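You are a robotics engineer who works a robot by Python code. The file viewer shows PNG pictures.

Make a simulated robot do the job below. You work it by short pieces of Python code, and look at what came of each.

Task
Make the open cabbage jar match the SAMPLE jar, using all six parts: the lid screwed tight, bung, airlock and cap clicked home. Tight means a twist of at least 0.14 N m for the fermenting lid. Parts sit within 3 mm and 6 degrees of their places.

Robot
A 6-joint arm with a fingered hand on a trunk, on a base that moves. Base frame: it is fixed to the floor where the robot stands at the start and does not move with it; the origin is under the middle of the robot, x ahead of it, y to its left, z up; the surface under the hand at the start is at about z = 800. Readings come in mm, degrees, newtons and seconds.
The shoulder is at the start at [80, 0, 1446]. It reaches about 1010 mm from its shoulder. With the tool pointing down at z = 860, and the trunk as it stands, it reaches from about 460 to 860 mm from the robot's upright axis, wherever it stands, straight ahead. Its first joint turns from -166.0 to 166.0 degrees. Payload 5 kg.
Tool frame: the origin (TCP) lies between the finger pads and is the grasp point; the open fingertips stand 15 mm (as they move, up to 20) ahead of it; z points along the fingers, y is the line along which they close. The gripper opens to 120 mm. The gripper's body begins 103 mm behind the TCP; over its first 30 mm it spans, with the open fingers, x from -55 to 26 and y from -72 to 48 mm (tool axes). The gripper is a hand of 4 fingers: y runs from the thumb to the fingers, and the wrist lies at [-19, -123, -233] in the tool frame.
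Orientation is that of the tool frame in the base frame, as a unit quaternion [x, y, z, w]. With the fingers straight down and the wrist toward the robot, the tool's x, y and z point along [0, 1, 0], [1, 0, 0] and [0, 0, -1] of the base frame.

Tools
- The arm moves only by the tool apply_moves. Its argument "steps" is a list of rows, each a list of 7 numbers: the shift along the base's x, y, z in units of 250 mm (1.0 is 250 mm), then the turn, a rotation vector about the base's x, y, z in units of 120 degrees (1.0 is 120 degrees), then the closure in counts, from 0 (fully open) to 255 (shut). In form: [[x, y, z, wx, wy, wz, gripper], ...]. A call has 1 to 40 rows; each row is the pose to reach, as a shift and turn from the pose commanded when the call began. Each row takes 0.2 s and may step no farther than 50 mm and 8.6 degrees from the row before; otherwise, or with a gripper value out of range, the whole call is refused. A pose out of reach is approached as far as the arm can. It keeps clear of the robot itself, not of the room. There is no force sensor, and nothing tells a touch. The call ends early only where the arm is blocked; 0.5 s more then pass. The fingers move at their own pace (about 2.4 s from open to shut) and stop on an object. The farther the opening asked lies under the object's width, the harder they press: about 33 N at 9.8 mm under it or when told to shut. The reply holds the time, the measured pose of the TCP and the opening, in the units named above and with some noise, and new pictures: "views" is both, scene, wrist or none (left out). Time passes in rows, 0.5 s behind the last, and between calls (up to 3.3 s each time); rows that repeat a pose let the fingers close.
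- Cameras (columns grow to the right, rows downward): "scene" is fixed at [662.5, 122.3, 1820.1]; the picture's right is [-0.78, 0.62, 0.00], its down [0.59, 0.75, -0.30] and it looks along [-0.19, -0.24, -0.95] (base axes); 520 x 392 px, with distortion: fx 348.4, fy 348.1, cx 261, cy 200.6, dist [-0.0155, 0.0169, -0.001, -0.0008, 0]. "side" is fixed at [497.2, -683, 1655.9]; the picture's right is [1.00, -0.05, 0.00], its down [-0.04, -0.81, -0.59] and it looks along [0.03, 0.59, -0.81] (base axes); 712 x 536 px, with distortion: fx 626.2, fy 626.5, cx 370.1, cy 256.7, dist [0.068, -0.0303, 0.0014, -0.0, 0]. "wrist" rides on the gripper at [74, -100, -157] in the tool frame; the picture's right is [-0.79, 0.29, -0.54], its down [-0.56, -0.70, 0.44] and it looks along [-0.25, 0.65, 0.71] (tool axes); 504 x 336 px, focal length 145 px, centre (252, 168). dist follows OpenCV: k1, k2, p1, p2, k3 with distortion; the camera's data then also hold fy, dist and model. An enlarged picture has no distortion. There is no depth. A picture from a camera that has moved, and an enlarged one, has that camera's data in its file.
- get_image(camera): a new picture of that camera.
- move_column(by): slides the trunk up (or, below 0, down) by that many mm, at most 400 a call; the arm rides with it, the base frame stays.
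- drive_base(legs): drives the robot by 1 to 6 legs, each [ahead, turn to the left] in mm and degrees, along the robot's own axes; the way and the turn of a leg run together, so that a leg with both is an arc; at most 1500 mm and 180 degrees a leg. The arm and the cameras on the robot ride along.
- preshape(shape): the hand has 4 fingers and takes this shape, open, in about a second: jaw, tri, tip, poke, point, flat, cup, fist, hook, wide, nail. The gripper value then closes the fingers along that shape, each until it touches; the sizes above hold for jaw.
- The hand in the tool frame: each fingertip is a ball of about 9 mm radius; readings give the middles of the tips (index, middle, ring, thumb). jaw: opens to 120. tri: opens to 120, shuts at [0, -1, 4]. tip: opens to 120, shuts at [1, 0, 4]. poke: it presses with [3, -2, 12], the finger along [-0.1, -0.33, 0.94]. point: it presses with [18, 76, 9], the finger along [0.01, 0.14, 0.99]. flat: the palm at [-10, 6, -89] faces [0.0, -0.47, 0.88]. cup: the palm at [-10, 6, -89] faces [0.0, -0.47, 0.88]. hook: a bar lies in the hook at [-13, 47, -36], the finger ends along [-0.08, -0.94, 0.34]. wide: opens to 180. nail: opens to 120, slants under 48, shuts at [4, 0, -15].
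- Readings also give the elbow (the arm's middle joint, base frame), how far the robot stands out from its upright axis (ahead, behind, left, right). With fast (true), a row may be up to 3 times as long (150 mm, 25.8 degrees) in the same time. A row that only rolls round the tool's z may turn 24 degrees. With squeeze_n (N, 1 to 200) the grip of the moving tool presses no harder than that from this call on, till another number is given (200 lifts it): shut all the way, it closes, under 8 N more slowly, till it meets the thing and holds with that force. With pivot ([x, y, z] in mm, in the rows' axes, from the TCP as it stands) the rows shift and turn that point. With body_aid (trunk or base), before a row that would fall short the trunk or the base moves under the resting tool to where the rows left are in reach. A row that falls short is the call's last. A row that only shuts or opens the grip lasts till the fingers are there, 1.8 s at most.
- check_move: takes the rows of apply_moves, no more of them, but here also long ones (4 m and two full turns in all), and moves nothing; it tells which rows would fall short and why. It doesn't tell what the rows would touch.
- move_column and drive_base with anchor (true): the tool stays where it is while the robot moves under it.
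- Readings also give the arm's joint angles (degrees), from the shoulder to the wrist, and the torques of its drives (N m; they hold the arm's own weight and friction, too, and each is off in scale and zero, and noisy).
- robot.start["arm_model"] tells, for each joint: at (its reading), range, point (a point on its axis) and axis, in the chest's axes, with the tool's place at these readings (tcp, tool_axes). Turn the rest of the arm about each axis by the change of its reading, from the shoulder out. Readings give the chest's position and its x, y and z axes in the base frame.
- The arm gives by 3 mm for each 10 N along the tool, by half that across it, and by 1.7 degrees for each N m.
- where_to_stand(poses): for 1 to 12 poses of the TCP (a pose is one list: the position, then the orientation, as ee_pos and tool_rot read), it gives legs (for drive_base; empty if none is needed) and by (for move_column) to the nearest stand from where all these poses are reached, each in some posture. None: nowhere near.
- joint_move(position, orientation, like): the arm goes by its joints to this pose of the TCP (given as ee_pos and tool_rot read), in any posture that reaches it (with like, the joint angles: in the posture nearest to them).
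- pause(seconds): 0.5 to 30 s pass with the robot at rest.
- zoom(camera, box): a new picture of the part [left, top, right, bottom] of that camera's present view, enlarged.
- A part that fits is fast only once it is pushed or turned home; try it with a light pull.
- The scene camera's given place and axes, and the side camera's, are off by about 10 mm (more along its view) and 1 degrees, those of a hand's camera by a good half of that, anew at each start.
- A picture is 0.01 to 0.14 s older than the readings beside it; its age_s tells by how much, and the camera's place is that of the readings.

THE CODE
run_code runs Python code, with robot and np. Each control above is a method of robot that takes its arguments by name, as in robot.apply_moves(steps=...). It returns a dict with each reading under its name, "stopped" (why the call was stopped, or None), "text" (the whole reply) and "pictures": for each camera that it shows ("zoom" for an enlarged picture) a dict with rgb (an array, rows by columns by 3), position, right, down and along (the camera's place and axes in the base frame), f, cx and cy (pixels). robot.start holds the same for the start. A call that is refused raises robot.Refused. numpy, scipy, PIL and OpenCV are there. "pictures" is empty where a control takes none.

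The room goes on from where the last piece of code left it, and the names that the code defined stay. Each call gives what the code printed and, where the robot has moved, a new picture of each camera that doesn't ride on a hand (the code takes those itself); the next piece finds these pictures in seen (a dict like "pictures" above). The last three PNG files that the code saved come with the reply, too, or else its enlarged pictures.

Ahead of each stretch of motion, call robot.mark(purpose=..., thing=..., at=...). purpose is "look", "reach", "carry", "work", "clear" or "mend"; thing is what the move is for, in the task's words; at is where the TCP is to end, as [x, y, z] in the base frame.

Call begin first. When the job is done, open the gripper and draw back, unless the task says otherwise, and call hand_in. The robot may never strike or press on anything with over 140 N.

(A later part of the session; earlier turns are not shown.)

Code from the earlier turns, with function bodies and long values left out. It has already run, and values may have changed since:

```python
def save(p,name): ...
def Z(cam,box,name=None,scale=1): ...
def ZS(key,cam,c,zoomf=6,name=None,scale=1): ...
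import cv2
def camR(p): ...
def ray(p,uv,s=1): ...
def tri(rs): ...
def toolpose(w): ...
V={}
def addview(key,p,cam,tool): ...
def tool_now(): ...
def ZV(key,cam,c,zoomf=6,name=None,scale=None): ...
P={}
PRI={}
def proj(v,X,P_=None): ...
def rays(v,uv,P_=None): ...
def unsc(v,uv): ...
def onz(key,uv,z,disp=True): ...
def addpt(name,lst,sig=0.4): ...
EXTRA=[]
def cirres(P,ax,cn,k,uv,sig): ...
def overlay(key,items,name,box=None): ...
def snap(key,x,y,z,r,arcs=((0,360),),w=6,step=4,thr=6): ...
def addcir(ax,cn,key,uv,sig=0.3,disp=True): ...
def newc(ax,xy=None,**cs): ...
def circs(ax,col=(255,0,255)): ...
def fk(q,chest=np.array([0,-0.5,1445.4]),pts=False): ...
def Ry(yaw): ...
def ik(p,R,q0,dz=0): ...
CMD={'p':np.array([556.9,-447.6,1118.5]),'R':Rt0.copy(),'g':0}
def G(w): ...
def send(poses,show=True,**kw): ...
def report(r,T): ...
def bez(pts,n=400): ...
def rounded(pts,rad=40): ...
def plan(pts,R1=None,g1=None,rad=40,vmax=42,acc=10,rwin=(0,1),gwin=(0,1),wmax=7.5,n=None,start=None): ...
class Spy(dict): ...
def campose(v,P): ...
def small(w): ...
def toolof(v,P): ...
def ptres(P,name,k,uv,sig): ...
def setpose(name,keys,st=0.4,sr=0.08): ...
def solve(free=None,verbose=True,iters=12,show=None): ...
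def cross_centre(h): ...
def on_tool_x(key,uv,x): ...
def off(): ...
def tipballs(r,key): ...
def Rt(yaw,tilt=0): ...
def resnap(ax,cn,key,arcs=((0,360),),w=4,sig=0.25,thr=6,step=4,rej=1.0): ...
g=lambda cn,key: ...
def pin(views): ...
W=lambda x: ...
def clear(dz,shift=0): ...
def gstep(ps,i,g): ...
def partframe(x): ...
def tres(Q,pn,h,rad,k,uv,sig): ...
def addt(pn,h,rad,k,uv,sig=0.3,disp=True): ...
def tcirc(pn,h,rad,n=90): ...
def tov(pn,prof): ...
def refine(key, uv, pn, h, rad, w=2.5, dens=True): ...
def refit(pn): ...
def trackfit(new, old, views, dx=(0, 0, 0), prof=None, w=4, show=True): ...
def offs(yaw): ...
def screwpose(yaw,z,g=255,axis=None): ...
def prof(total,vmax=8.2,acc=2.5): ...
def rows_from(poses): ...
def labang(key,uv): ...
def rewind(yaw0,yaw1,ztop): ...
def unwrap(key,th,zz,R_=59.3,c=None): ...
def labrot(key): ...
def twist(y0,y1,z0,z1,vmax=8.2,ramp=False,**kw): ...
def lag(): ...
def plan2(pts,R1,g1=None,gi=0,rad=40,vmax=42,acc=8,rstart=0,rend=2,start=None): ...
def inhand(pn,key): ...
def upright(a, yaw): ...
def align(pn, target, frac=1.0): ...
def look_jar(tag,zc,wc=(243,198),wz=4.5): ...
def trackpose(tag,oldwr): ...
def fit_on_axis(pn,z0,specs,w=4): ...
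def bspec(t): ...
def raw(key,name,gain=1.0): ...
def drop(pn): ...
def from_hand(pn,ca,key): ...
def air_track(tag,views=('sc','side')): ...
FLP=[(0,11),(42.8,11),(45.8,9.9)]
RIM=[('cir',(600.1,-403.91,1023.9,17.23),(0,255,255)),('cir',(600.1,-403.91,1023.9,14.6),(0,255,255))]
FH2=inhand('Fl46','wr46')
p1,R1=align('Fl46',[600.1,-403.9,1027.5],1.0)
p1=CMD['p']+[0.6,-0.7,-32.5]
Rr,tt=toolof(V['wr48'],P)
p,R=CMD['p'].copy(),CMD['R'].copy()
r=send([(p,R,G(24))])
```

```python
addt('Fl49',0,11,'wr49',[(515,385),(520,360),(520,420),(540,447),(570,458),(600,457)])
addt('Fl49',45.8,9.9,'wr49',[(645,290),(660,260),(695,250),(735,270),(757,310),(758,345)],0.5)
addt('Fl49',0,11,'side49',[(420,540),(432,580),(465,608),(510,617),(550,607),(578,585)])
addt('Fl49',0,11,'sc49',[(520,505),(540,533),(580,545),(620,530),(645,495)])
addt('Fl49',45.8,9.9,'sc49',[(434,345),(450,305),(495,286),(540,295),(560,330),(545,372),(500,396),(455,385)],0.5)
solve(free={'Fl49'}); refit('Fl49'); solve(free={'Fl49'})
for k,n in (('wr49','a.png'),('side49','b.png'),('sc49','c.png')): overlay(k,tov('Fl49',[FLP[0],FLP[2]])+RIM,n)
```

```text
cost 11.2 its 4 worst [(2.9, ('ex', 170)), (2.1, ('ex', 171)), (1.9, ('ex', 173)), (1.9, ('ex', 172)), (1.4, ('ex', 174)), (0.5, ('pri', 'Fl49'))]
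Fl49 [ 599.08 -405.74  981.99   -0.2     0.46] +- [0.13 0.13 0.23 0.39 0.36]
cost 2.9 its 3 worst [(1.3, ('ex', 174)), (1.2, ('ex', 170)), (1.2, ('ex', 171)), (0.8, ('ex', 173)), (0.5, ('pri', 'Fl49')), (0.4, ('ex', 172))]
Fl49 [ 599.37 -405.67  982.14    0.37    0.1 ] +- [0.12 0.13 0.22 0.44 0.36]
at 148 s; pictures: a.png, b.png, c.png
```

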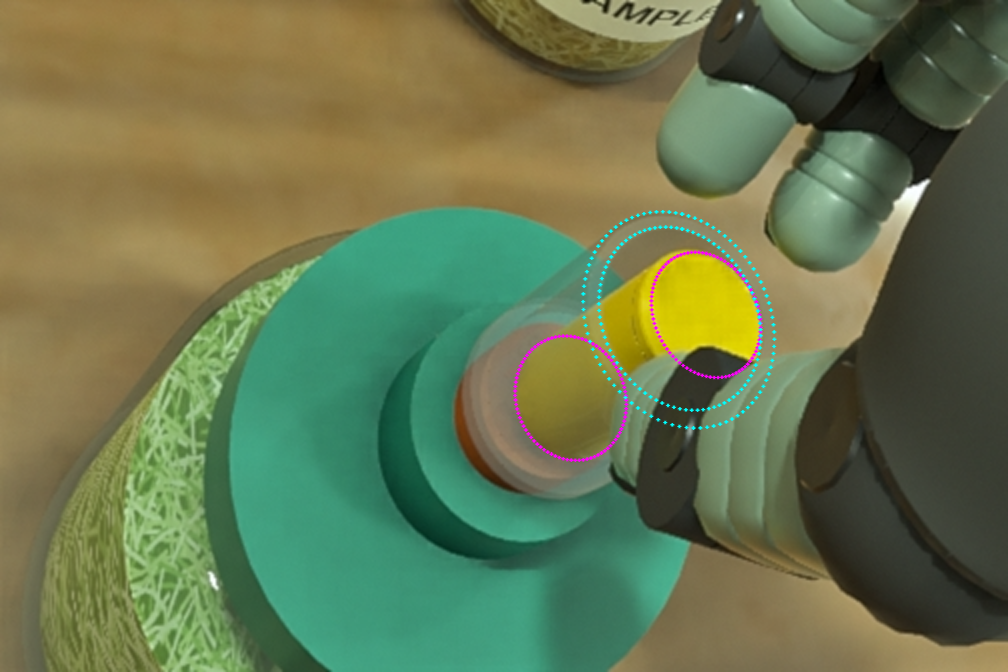

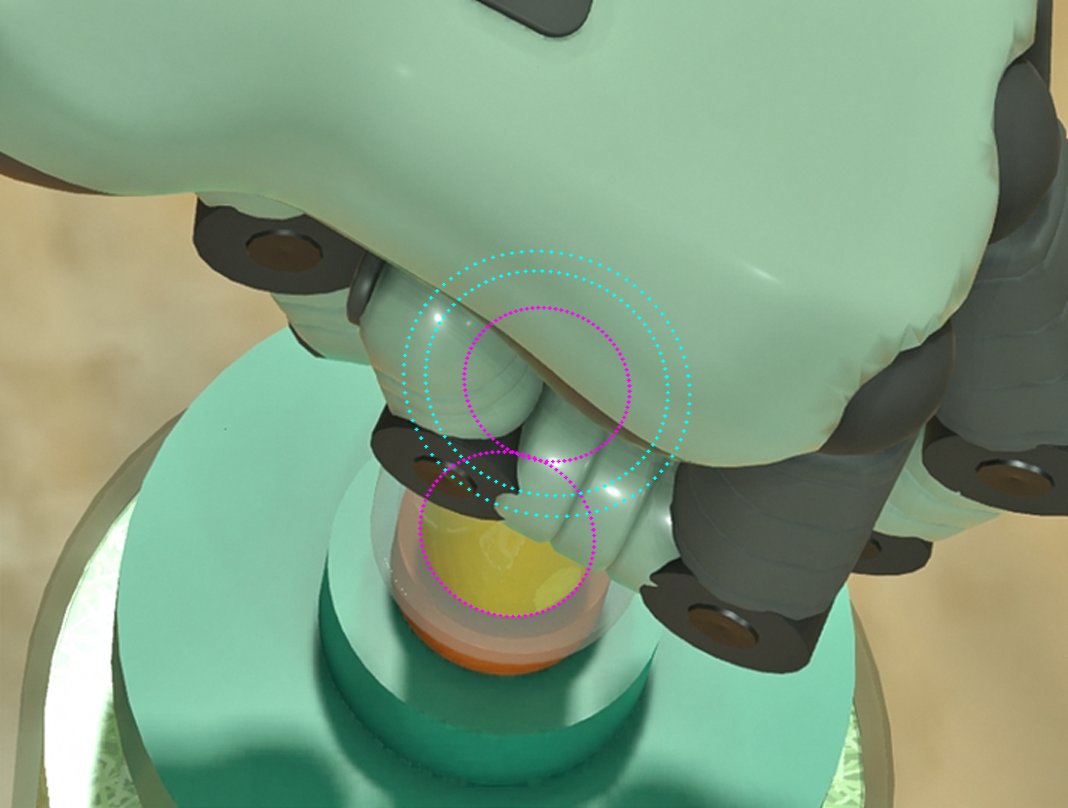

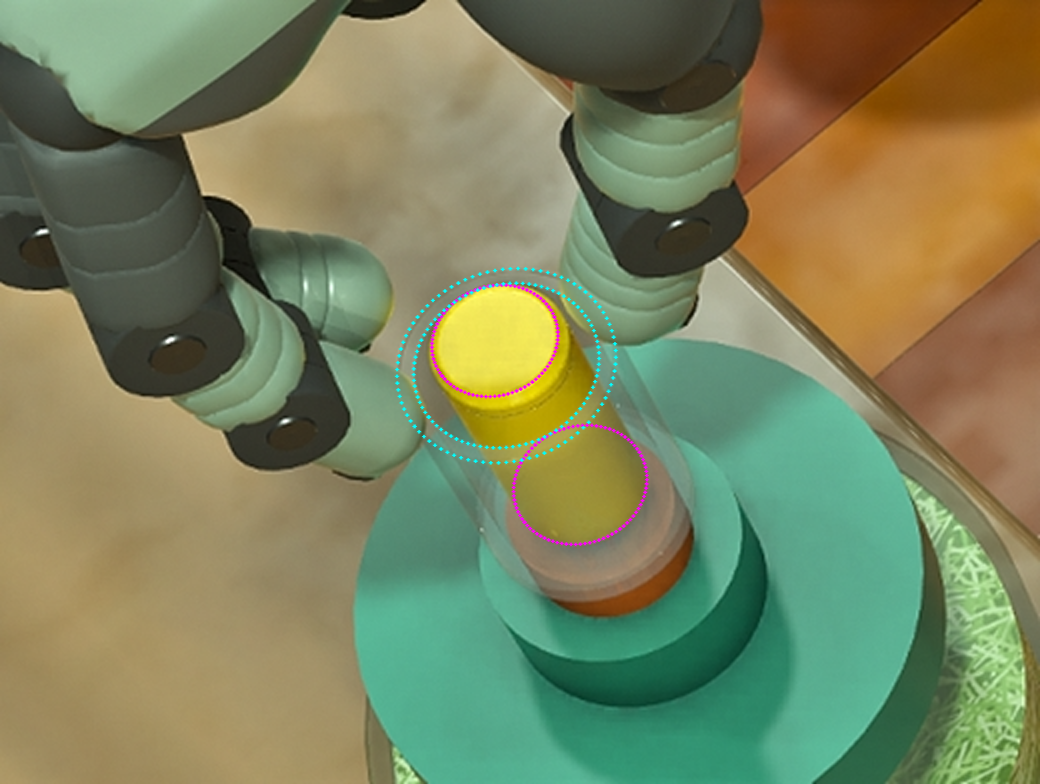

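```python
print({k:P[k] for k in P if 'cap' in k.lower() or k.startswith('S.')})
ZV('sideC0','side',(385,173),8,'a.png')
ZV('scC0','scene',(295,283),8,'b.png')
ZV('sideS0','side',(680,460),6,'c.png')
```

```text
{'cap': array([560.18, 108.55, 829.39]), 'scap': array([ 839.97, -480.23, 1035.27]), 'S.top': array([948.81,  48.44]), 'S.bot': array([930.81,  48.39]), 'S.boss': array([966.32,  22.05]), 'S.bossb': array([948.84,  21.87]), 'S.cab': array([903.43,  56.38]), 'S.bung': array([966.28,  14.14]), 'S.capb': array([1016.68,   21.14]), 'S.air': array([977.66,  17.28]), 'S.fl': array([982.37,  10.98]), 'S.cbot': array([804.16,  55.17]), 'S.jbot': array([799.17,  58.47])}
at 148 s; pictures: a.png, b.png, c.png
```

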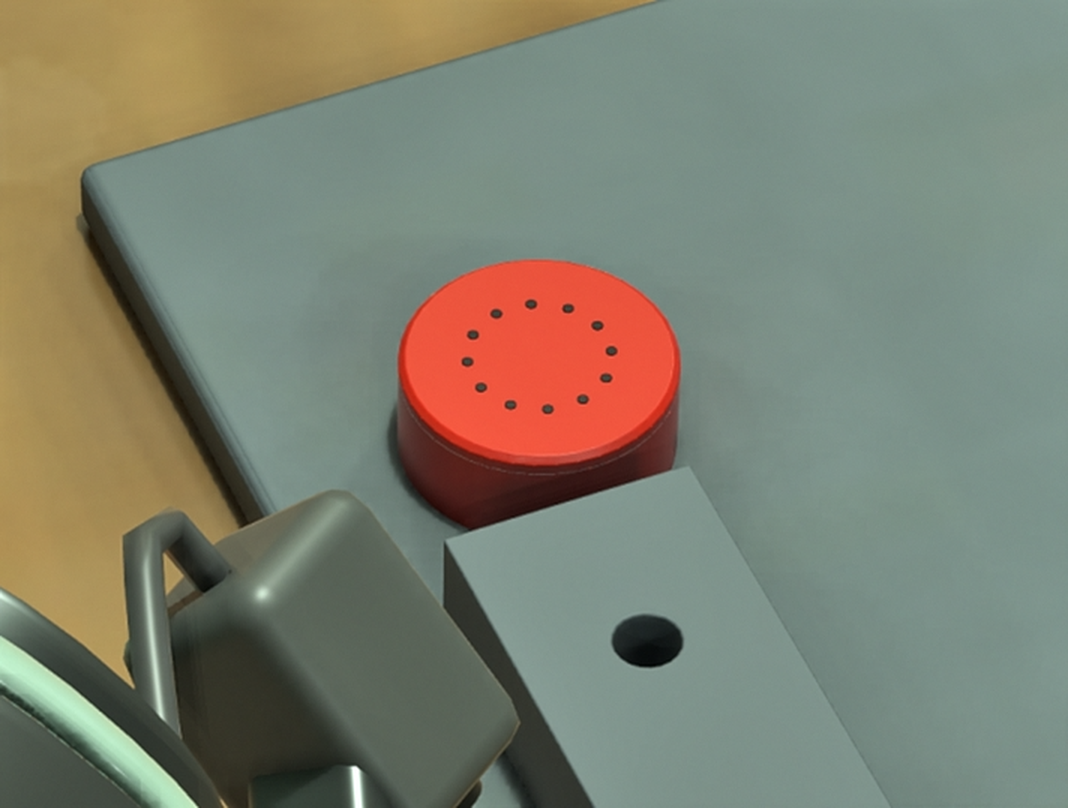

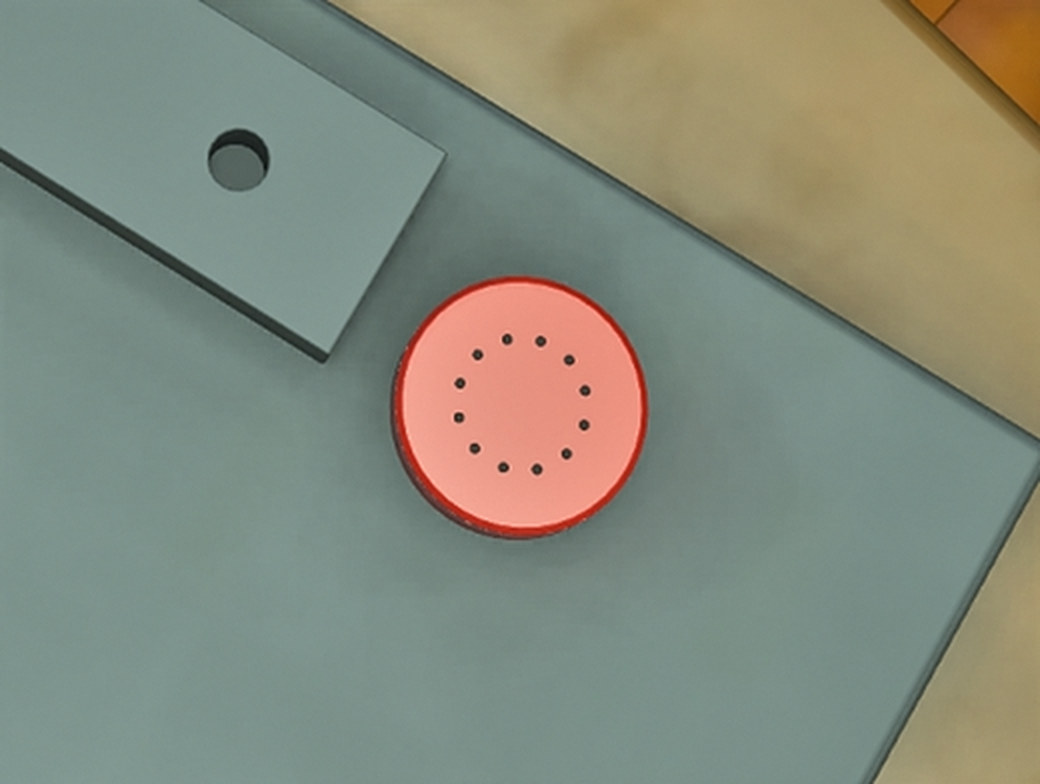

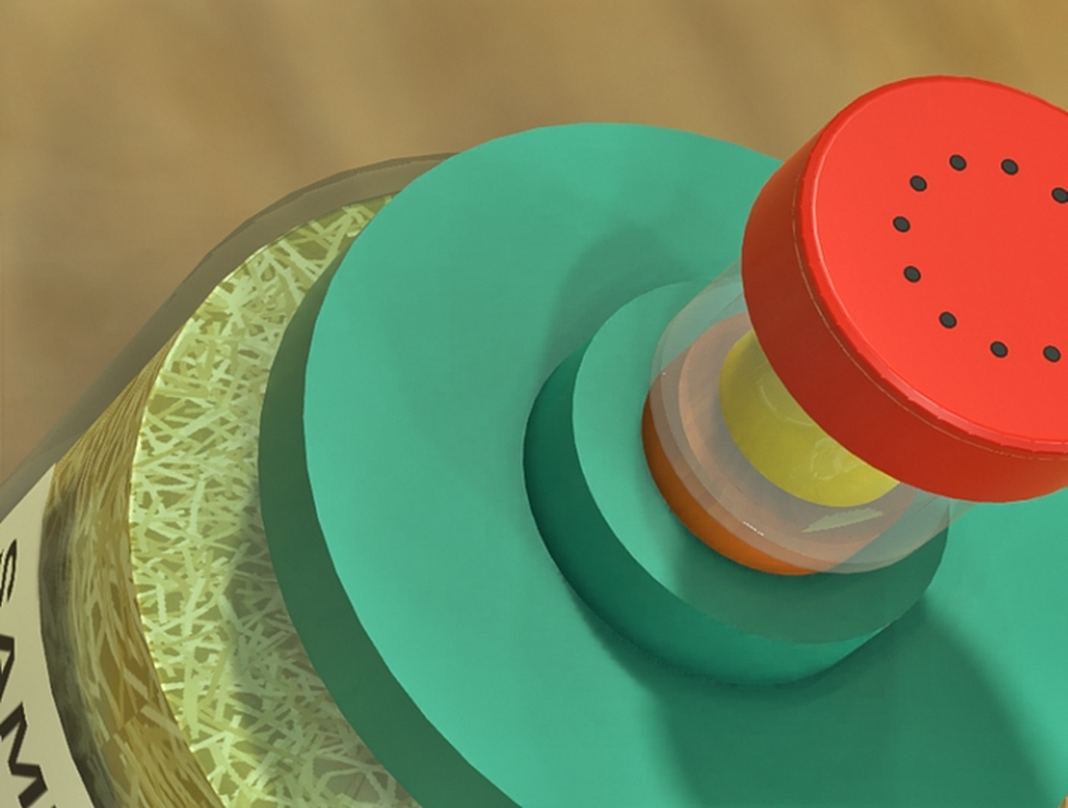

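```python
from scipy import ndimage as ndi
def dots(key,pn,h,rad,tol=9):
    v=V[key]; im=np.asarray(v['rgb']).astype(float); Rr=im[:,:,0]
    bg=cv2.medianBlur(Rr.astype(np.uint8),21).astype(float); d=bg-Rr
    m=(d>45); lab,n=ndi.label(m); C=proj(v,tcirc(pn,h,rad,361)); out=[]
    for i in range(1,n+1):
        mm=ndi.binary_dilation(lab==i,iterations=2); a=(lab==i).sum()
        if a<4 or a>140: continue
        w=np.clip(d-10,0,None)*mm; yy,xx=np.nonzero(mm); q=np.array([(xx*w[mm]).sum(),(yy*w[mm]).sum()])/w.sum()
        ring=ndi.binary_dilation(mm,iterations=2)&~mm; c=im[ring]
        if (c[:,0]>c[:,1]*1.15+10).mean()<0.95: continue
        if np.linalg.norm(C-q,axis=1).min()<tol: out.append(q)
    return np.array(out)
ZV('scS0','scene',(60,160),8,'c.png')
P['Cap0']=np.array([560.15,108.58,811.6,0,0.]); P['CapS']=np.array([839.97,-480.23,1016.7,0,0.])
from scipy.optimize import least_squares
for pn,keys in (('Cap0',['sideC0','scC0']),('CapS',['sideS0','scS0'])):
    D={k:dots(k,pn,18.6,10.6,14) for k in keys}; print({k:len(D[k]) for k in keys})
    def res(x):
        o=[]
        for k in keys:
            th=np.radians(x[4]+30*np.arange(12)); X=np.stack([x[0]+x[3]*np.cos(th),x[1]+x[3]*np.sin(th),x[2]+0*th],1); C=proj(V[k],X)
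            for q in D[k]: o+=list(C[np.argmin(np.linalg.norm(C-q,axis=1))]-q)
        return np.array(o)
    best=min((least_squares(res,[*P[pn][:2],P[pn][2]+18.6,10.6,a]) for a in (0,10,20)),key=lambda s:s.cost); print(pn,best.x,np.sqrt(np.mean(best.fun**2)))
CP=[(0,21.15),(17.5,21.15),(18.6,20.1)]
overlay('sideC0',tov('Cap0',CP),'a.png'); overlay('sideS0',tov('CapS',CP),'b.png'); overlay('scS0',tov('CapS',CP),'c.png')
```

```text
{'sideC0': 12, 'scC0': 12}
Cap0 [560.5  108.46 829.58  10.99  33.15] 0.229469763743508
{'sideS0': 9, 'scS0': 12}
CapS [ 839.98 -480.15 1035.26   11.01    7.35] 0.07810241776409753
at 148 s; pictures: a.png, b.png, c.png
```

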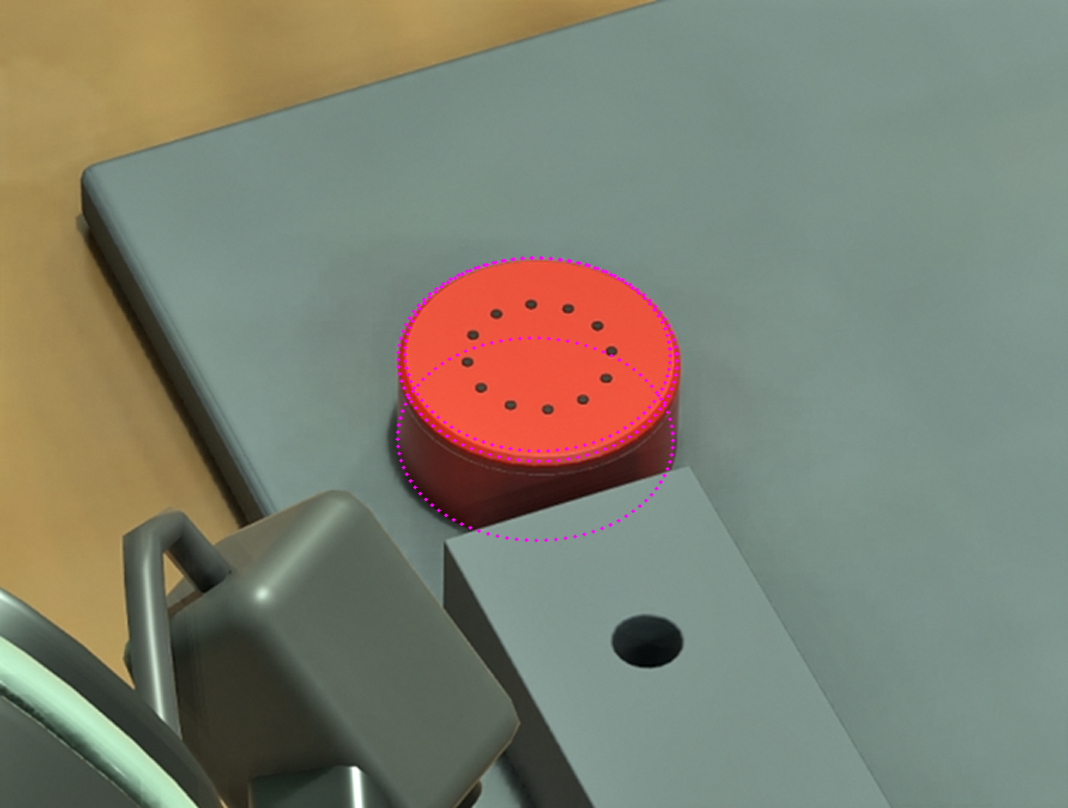

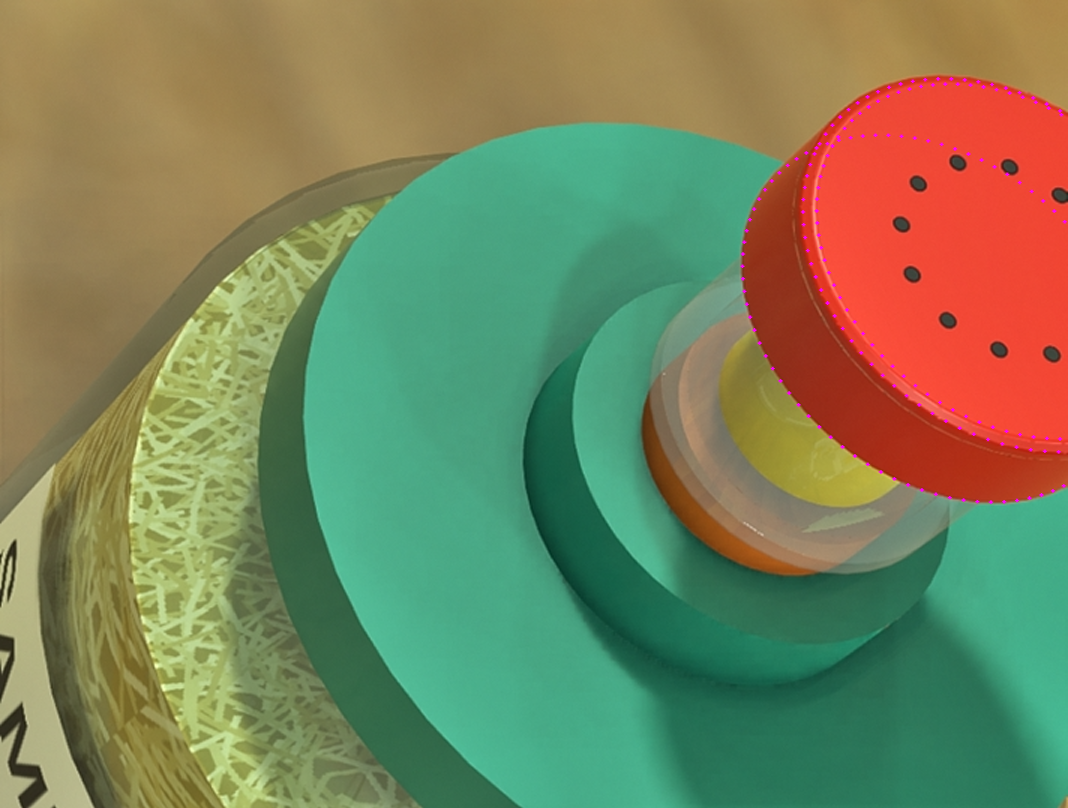

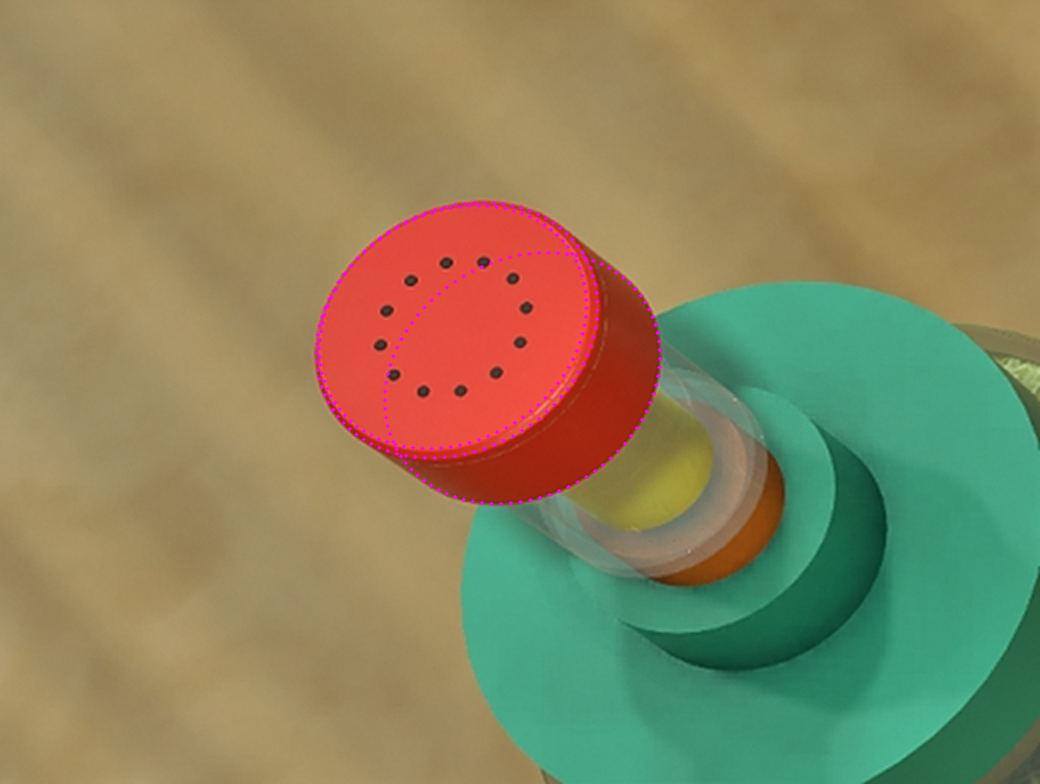

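```python
Rg=Rt(15,2)
pg=np.array([560.4,108.5,824.2])-Rg@np.array([0,1.0,4.3]); print(pg)
ph=pg+[0,0,32]
pts=[CMD['p']+[0,0,45],[592,-300,1085],[ph[0]+2,ph[1]-25,ph[2]+70],ph+[0,0,25],ph]
ps=plan2(pts,Rg,g1=G(58),gi=3,rad=45,vmax=44,acc=9,rstart=3,rend=3)
for q in ps: print(q[0],round(q[2]))
print(robot.check_move(steps=rows_from(ps))['text'])
```

```text
[559.29 108.2  828.46]
[ 599.95 -403.27 1046.65] 204
[ 599.79 -401.18 1059.86] 204
[ 598.87 -389.25 1078.23] 204
[ 596.6  -359.71 1086.25] 132
[ 593.51 -319.77 1084.15] 132
[ 590.16 -277.11 1074.92] 132
[ 586.9  -236.3  1059.31] 132
[ 583.65 -195.77 1042.97] 132
[ 580.4  -155.24 1026.62] 132
[ 577.15 -114.7  1010.27] 132
[573.9  -74.17 993.93] 132
[570.65 -33.63 977.58] 132
[567.4    6.9  961.23] 132
[564.16  47.4  944.81] 132
[561.41  81.74 924.46] 132
[559.95  99.93 899.48] 132
[559.42 106.57 878.22] 132
[559.3  108.1  864.93] 132
[559.29 108.2  860.46] 132
every row is in reach
fingertips at the last pose, as now bent (base frame): [[577.0, 124.0, 856.0], [583.0, 102.0, 856.0], [558.0, 73.0, 926.0], [538.0, 102.0, 856.0]]
at 148 s; pictures: scene, side
```

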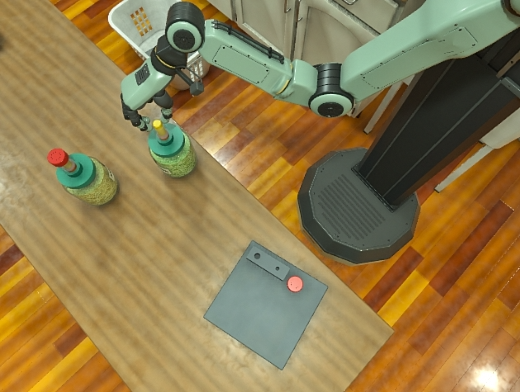

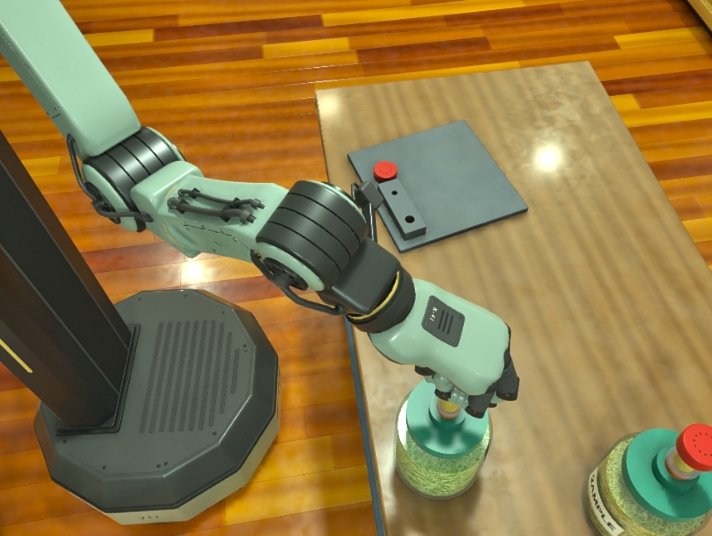

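```python
robot.mark(purpose='reach',thing='cap',at=[float(x) for x in pg])
r=send(ps)
ZV('wr50','wrist',(232,200),4,'a.png'); setpose('pose50',['wr50'],st=1.0,sr=0.12)
ZV('side50','side',(385,165),6,'b.png')
P['Cap0']=np.array([560.5,108.46,811.02,0,0.])
DOT={}
def dotres(Q,pn,key):
    D=DOT[(pn,key)]; Rp,c=partframe(Q[pn]); th=np.radians(Q[pn+'.a'][0]+30*np.arange(12))
    X=c+np.stack([11*np.cos(th),11*np.sin(th),18.56+0*th],1)@Rp.T; C=proj(V[key],X,Q)
    return np.concatenate([C[np.argmin(np.linalg.norm(C-q,axis=1))]-q for q in D])/0.3
overlay('wr50',tov('Cap0',CP)+[('uv',dots('wr50','Cap0',18.56,11,14))],'a.png')
```

```text
t 152.0 stopped None cmd [559.29 108.2  860.46] meas [559.85 109.91 859.98] d [ 0.56  1.71 -0.48] drot [ 0.28 -0.01  0.21] ee [559.5, 108.6, 859.0]
  w 54.0 tips [[11.1, 38.9, 4.9], [-11.7, 38.4, 4.7], [-32.7, -8.2, -66.2], [0.8, -38.4, 4.9]] q [-8.6, -2.0, 0.0, 107.0, 4.6, -66.2, -6.8] tq [0.81, 11.51, 1.97, 12.17, 0.26, 1.34, -0.13] chest [0.6, -0.9, 1445.9]
at 152 s; pictures: scene, side, b.png, a.png
```

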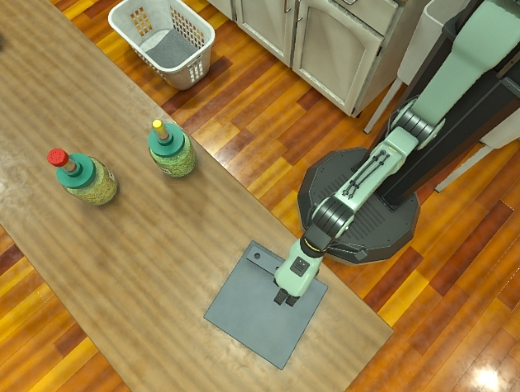

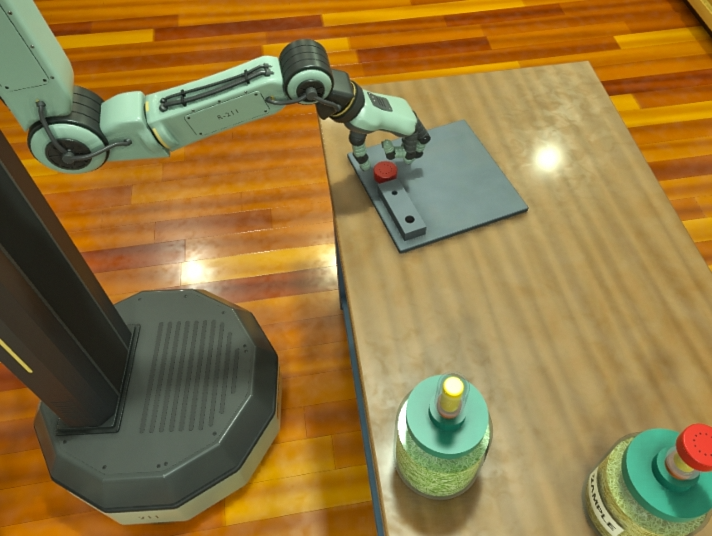

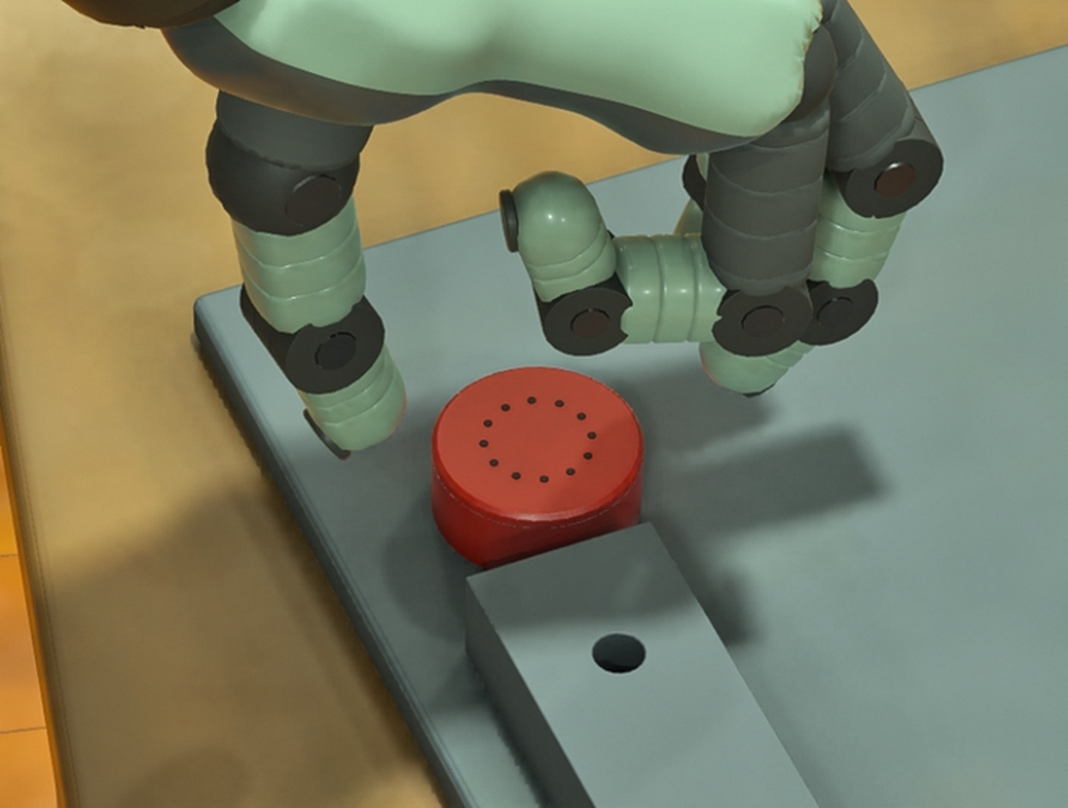

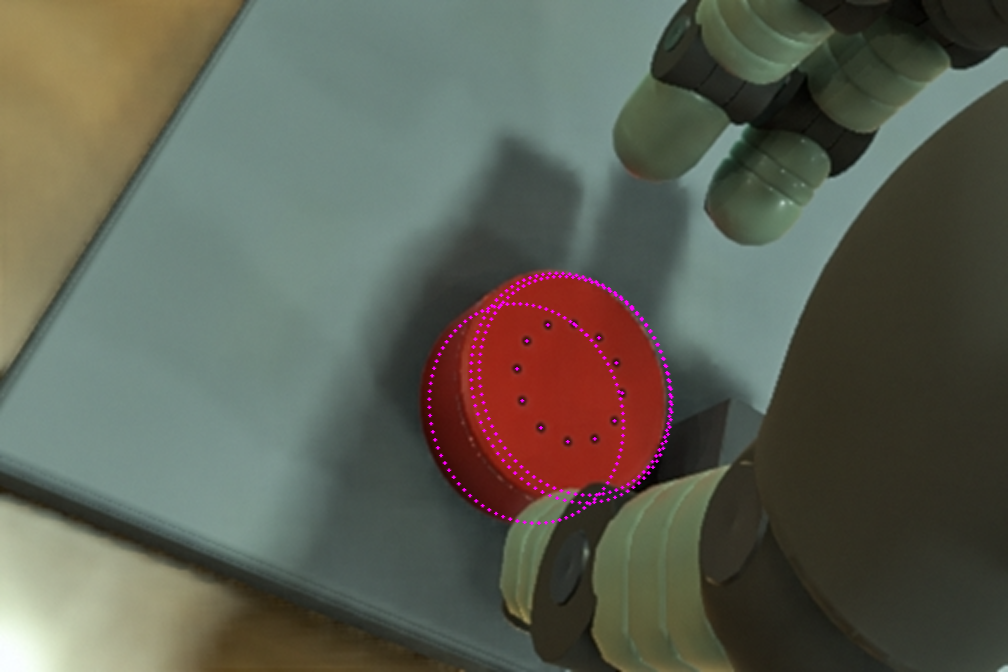

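```python
def adddots(pn,key,tol=14):
    D=dots(key,pn,18.56,11,tol); print(key,len(D))
    if len(D)<2: return
    if (pn,key) not in DOT: EXTRA.append(lambda Q,pn=pn,key=key: dotres(Q,pn,key))
    DOT[(pn,key)]=D
P['Cap0.a']=np.array([33.15])
adddots('Cap0','wr50'); solve(free={'pose50'})
Rr,tt=toolof(V['wr50'],P); print(tt,tt-CMD['p'])
print('cap top in tool',Rr.T@(np.array([560.5,108.46,829.58])-tt))
look_jar('50j',1015); 
P['Fl50']=P['Fl49'].copy(); overlay('side50j',tov('Fl50',[FLP[0],FLP[2]])+RIM,'b.png'); overlay('sc50j',tov('Fl50',[FLP[0],FLP[2]])+RIM,'c.png')
overlay('wr50',tov('Cap0',CP),'a.png')
```

```text
wr50 12
cost 1.9 its 3 worst [(1.7, ('pri', 'pose50')), (0.9, ('ex', 175))]
pose50 [ 1.19 -1.2   0.05 -0.   -0.01 -0.03] +- [0.3  0.13 0.47 0.12 0.12 0.1 ]
[561.05 108.71 860.03] [ 1.76  0.5  -0.43]
cap top in tool [-0.24 -1.7  30.41]
at 152 s; pictures: b.png, c.png, a.png
```

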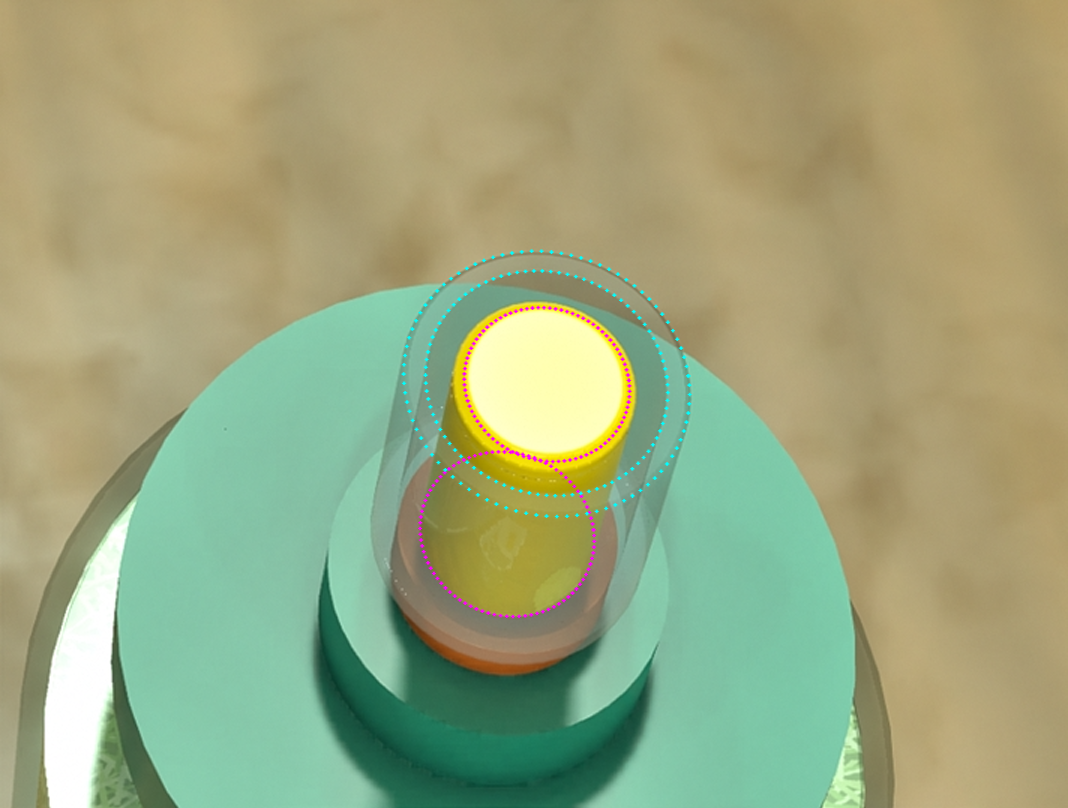

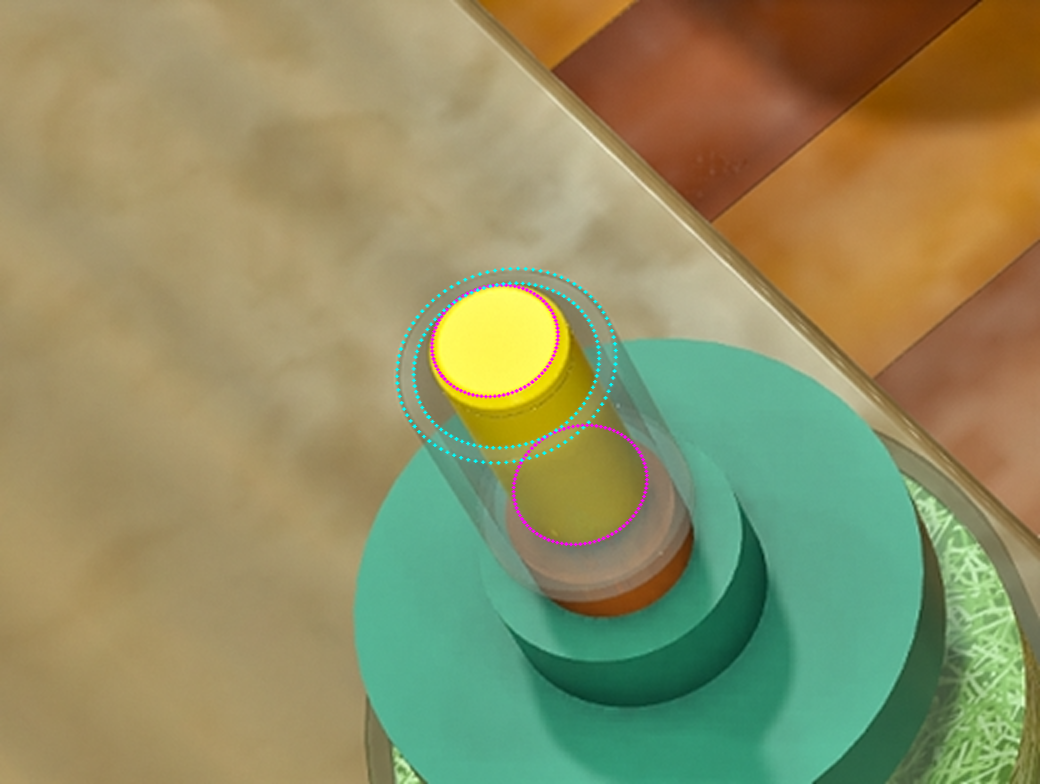

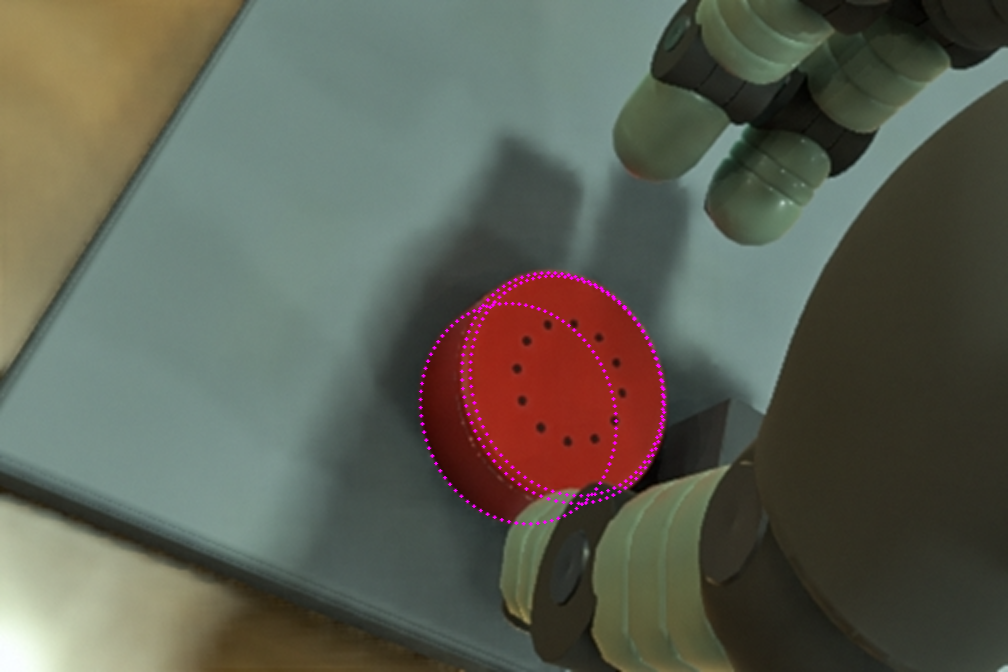

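```python
Rg=Rt(15,1.3)
pga=np.array([560.5,108.46,824.7])-Rg@np.array([0,1.0,4.4])
p1=pga-np.array([1.5,0.4,-0.2]); print(pga,p1)
r=send(plan([p1],Rg,acc=5,vmax=14))
ZV('wr51','wrist',(245,195),4,'a.png'); setpose('pose51',['wr51'],st=1.0,sr=0.12)
adddots('Cap0','wr51'); solve(free={'pose51'})
Rr,tt=toolof(V['wr51'],P); print(tt,tt-CMD['p'])
print('cap top in tool',Rr.T@(np.array([560.5,108.46,829.58])-tt)); print([Rr@np.array(f)+tt for f in r['fingertips']])
ZV('side51','side',(385,170),6,'b.png')
```

```text
[559.44 108.18 829.08] [557.94 107.78 829.28]
t 153.5 stopped None cmd [557.94 107.78 829.28] meas [558.89 107.44 828.88] d [ 0.95 -0.34 -0.4 ] drot [-0.    0.31  0.2 ] ee [558.3, 107.1, 828.7]
  w 54.0 tips [[11.1, 38.9, 4.9], [-11.7, 38.4, 4.7], [-32.7, -8.2, -66.2], [0.8, -38.4, 4.9]] q [-8.7, -2.1, 0.0, 102.4, 4.5, -62.5, -7.1] tq [0.5, 10.57, 1.48, 11.4, 0.24, 1.19, -0.09] chest [0.9, -0.9, 1445.9]
wr51 12
cost 0.4 its 3 worst [(0.7, ('ex', 176)), (0.6, ('pri', 'pose51'))]
pose51 [ 0.35  0.18  0.33  0.    0.   -0.03] +- [0.29 0.11 0.39 0.11 0.11 0.1 ]
[559.25 107.61 829.21] [ 1.31 -0.16 -0.07]
cap top in tool [ 0.49  1.44 -0.35]
[array([593.96, 128.53, 825.  ]), array([599.44, 106.4 , 825.16]), array([558.79,  73.51, 895.21]), array([522.06,  98.37, 823.63])]
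at 153 s; pictures: scene, side, a.png, b.png
```

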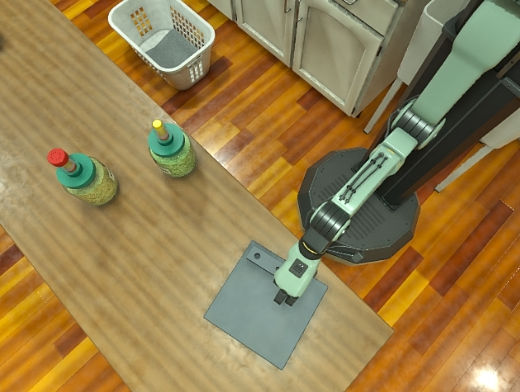

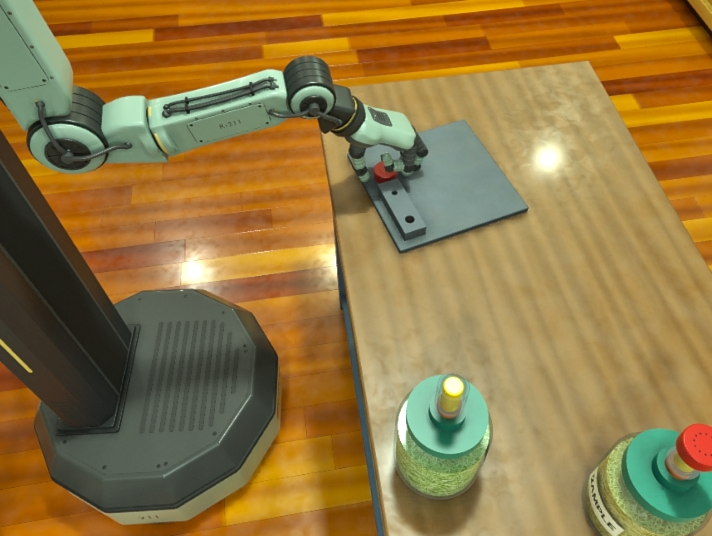

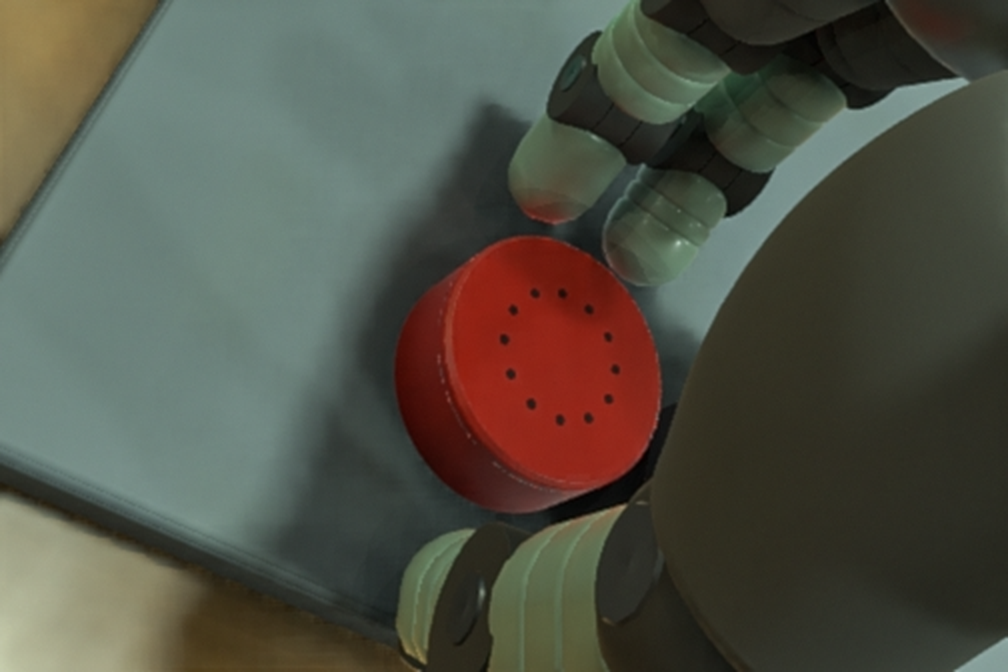

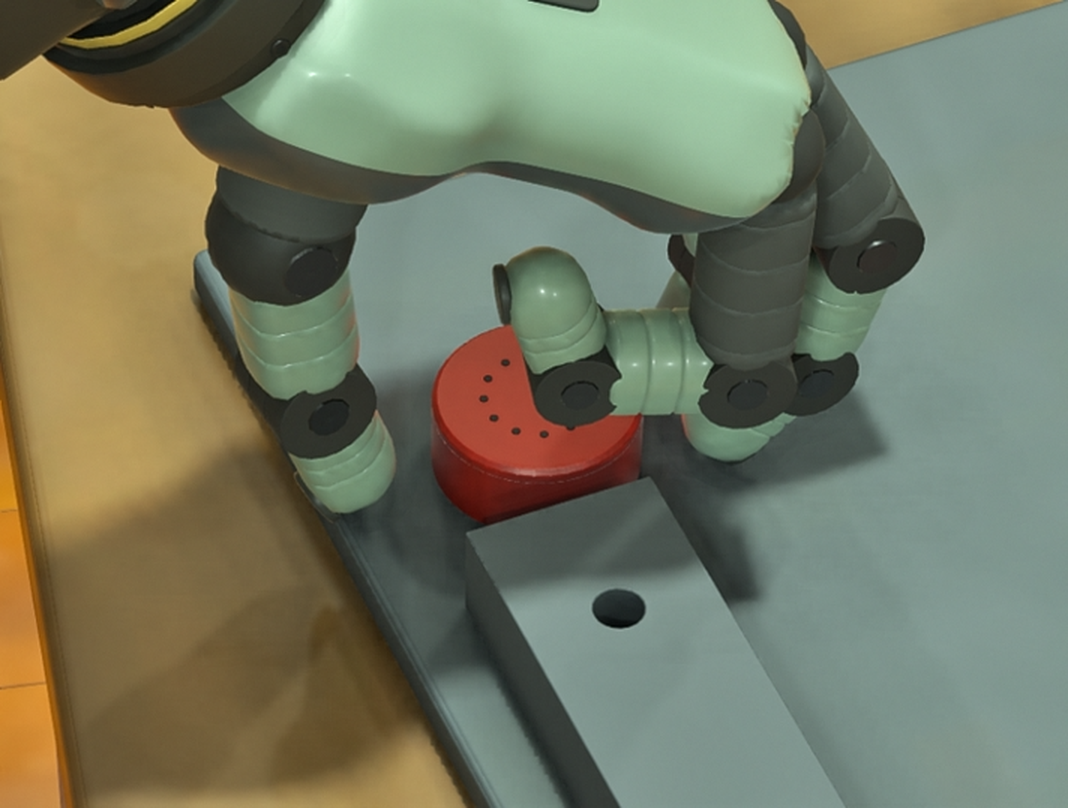

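```python
p,R=CMD['p'].copy(),CMD['R'].copy()
r=send([(p,R,G(46)),(p,R,255),(p,R,255),(p,R,255)],squeeze_n=16)
ZV('wr52','wrist',(245,195),4,'a.png')
ZV('side52','side',(385,170),6,'b.png')
```

```text
t 155.8 stopped None cmd [557.94 107.78 829.28] meas [559.05 106.42 829.41] d [ 1.11 -1.36  0.13] drot [-0.04  0.11  0.24] ee [558.1, 107.1, 828.7]
  w 33.0 tips [[12.2, 25.9, 5.0], [-11.0, 25.3, 5.2], [-32.7, -6.5, -76.6], [0.4, -27.2, 3.2]] q [-8.7, -2.2, 0.0, 102.5, 4.5, -62.3, -7.1] tq [0.39, 11.69, 2.08, 11.45, 0.23, 1.21, -0.03] chest [0.6, -1.0, 1445.9]
at 156 s; pictures: scene, side, a.png, b.png
```

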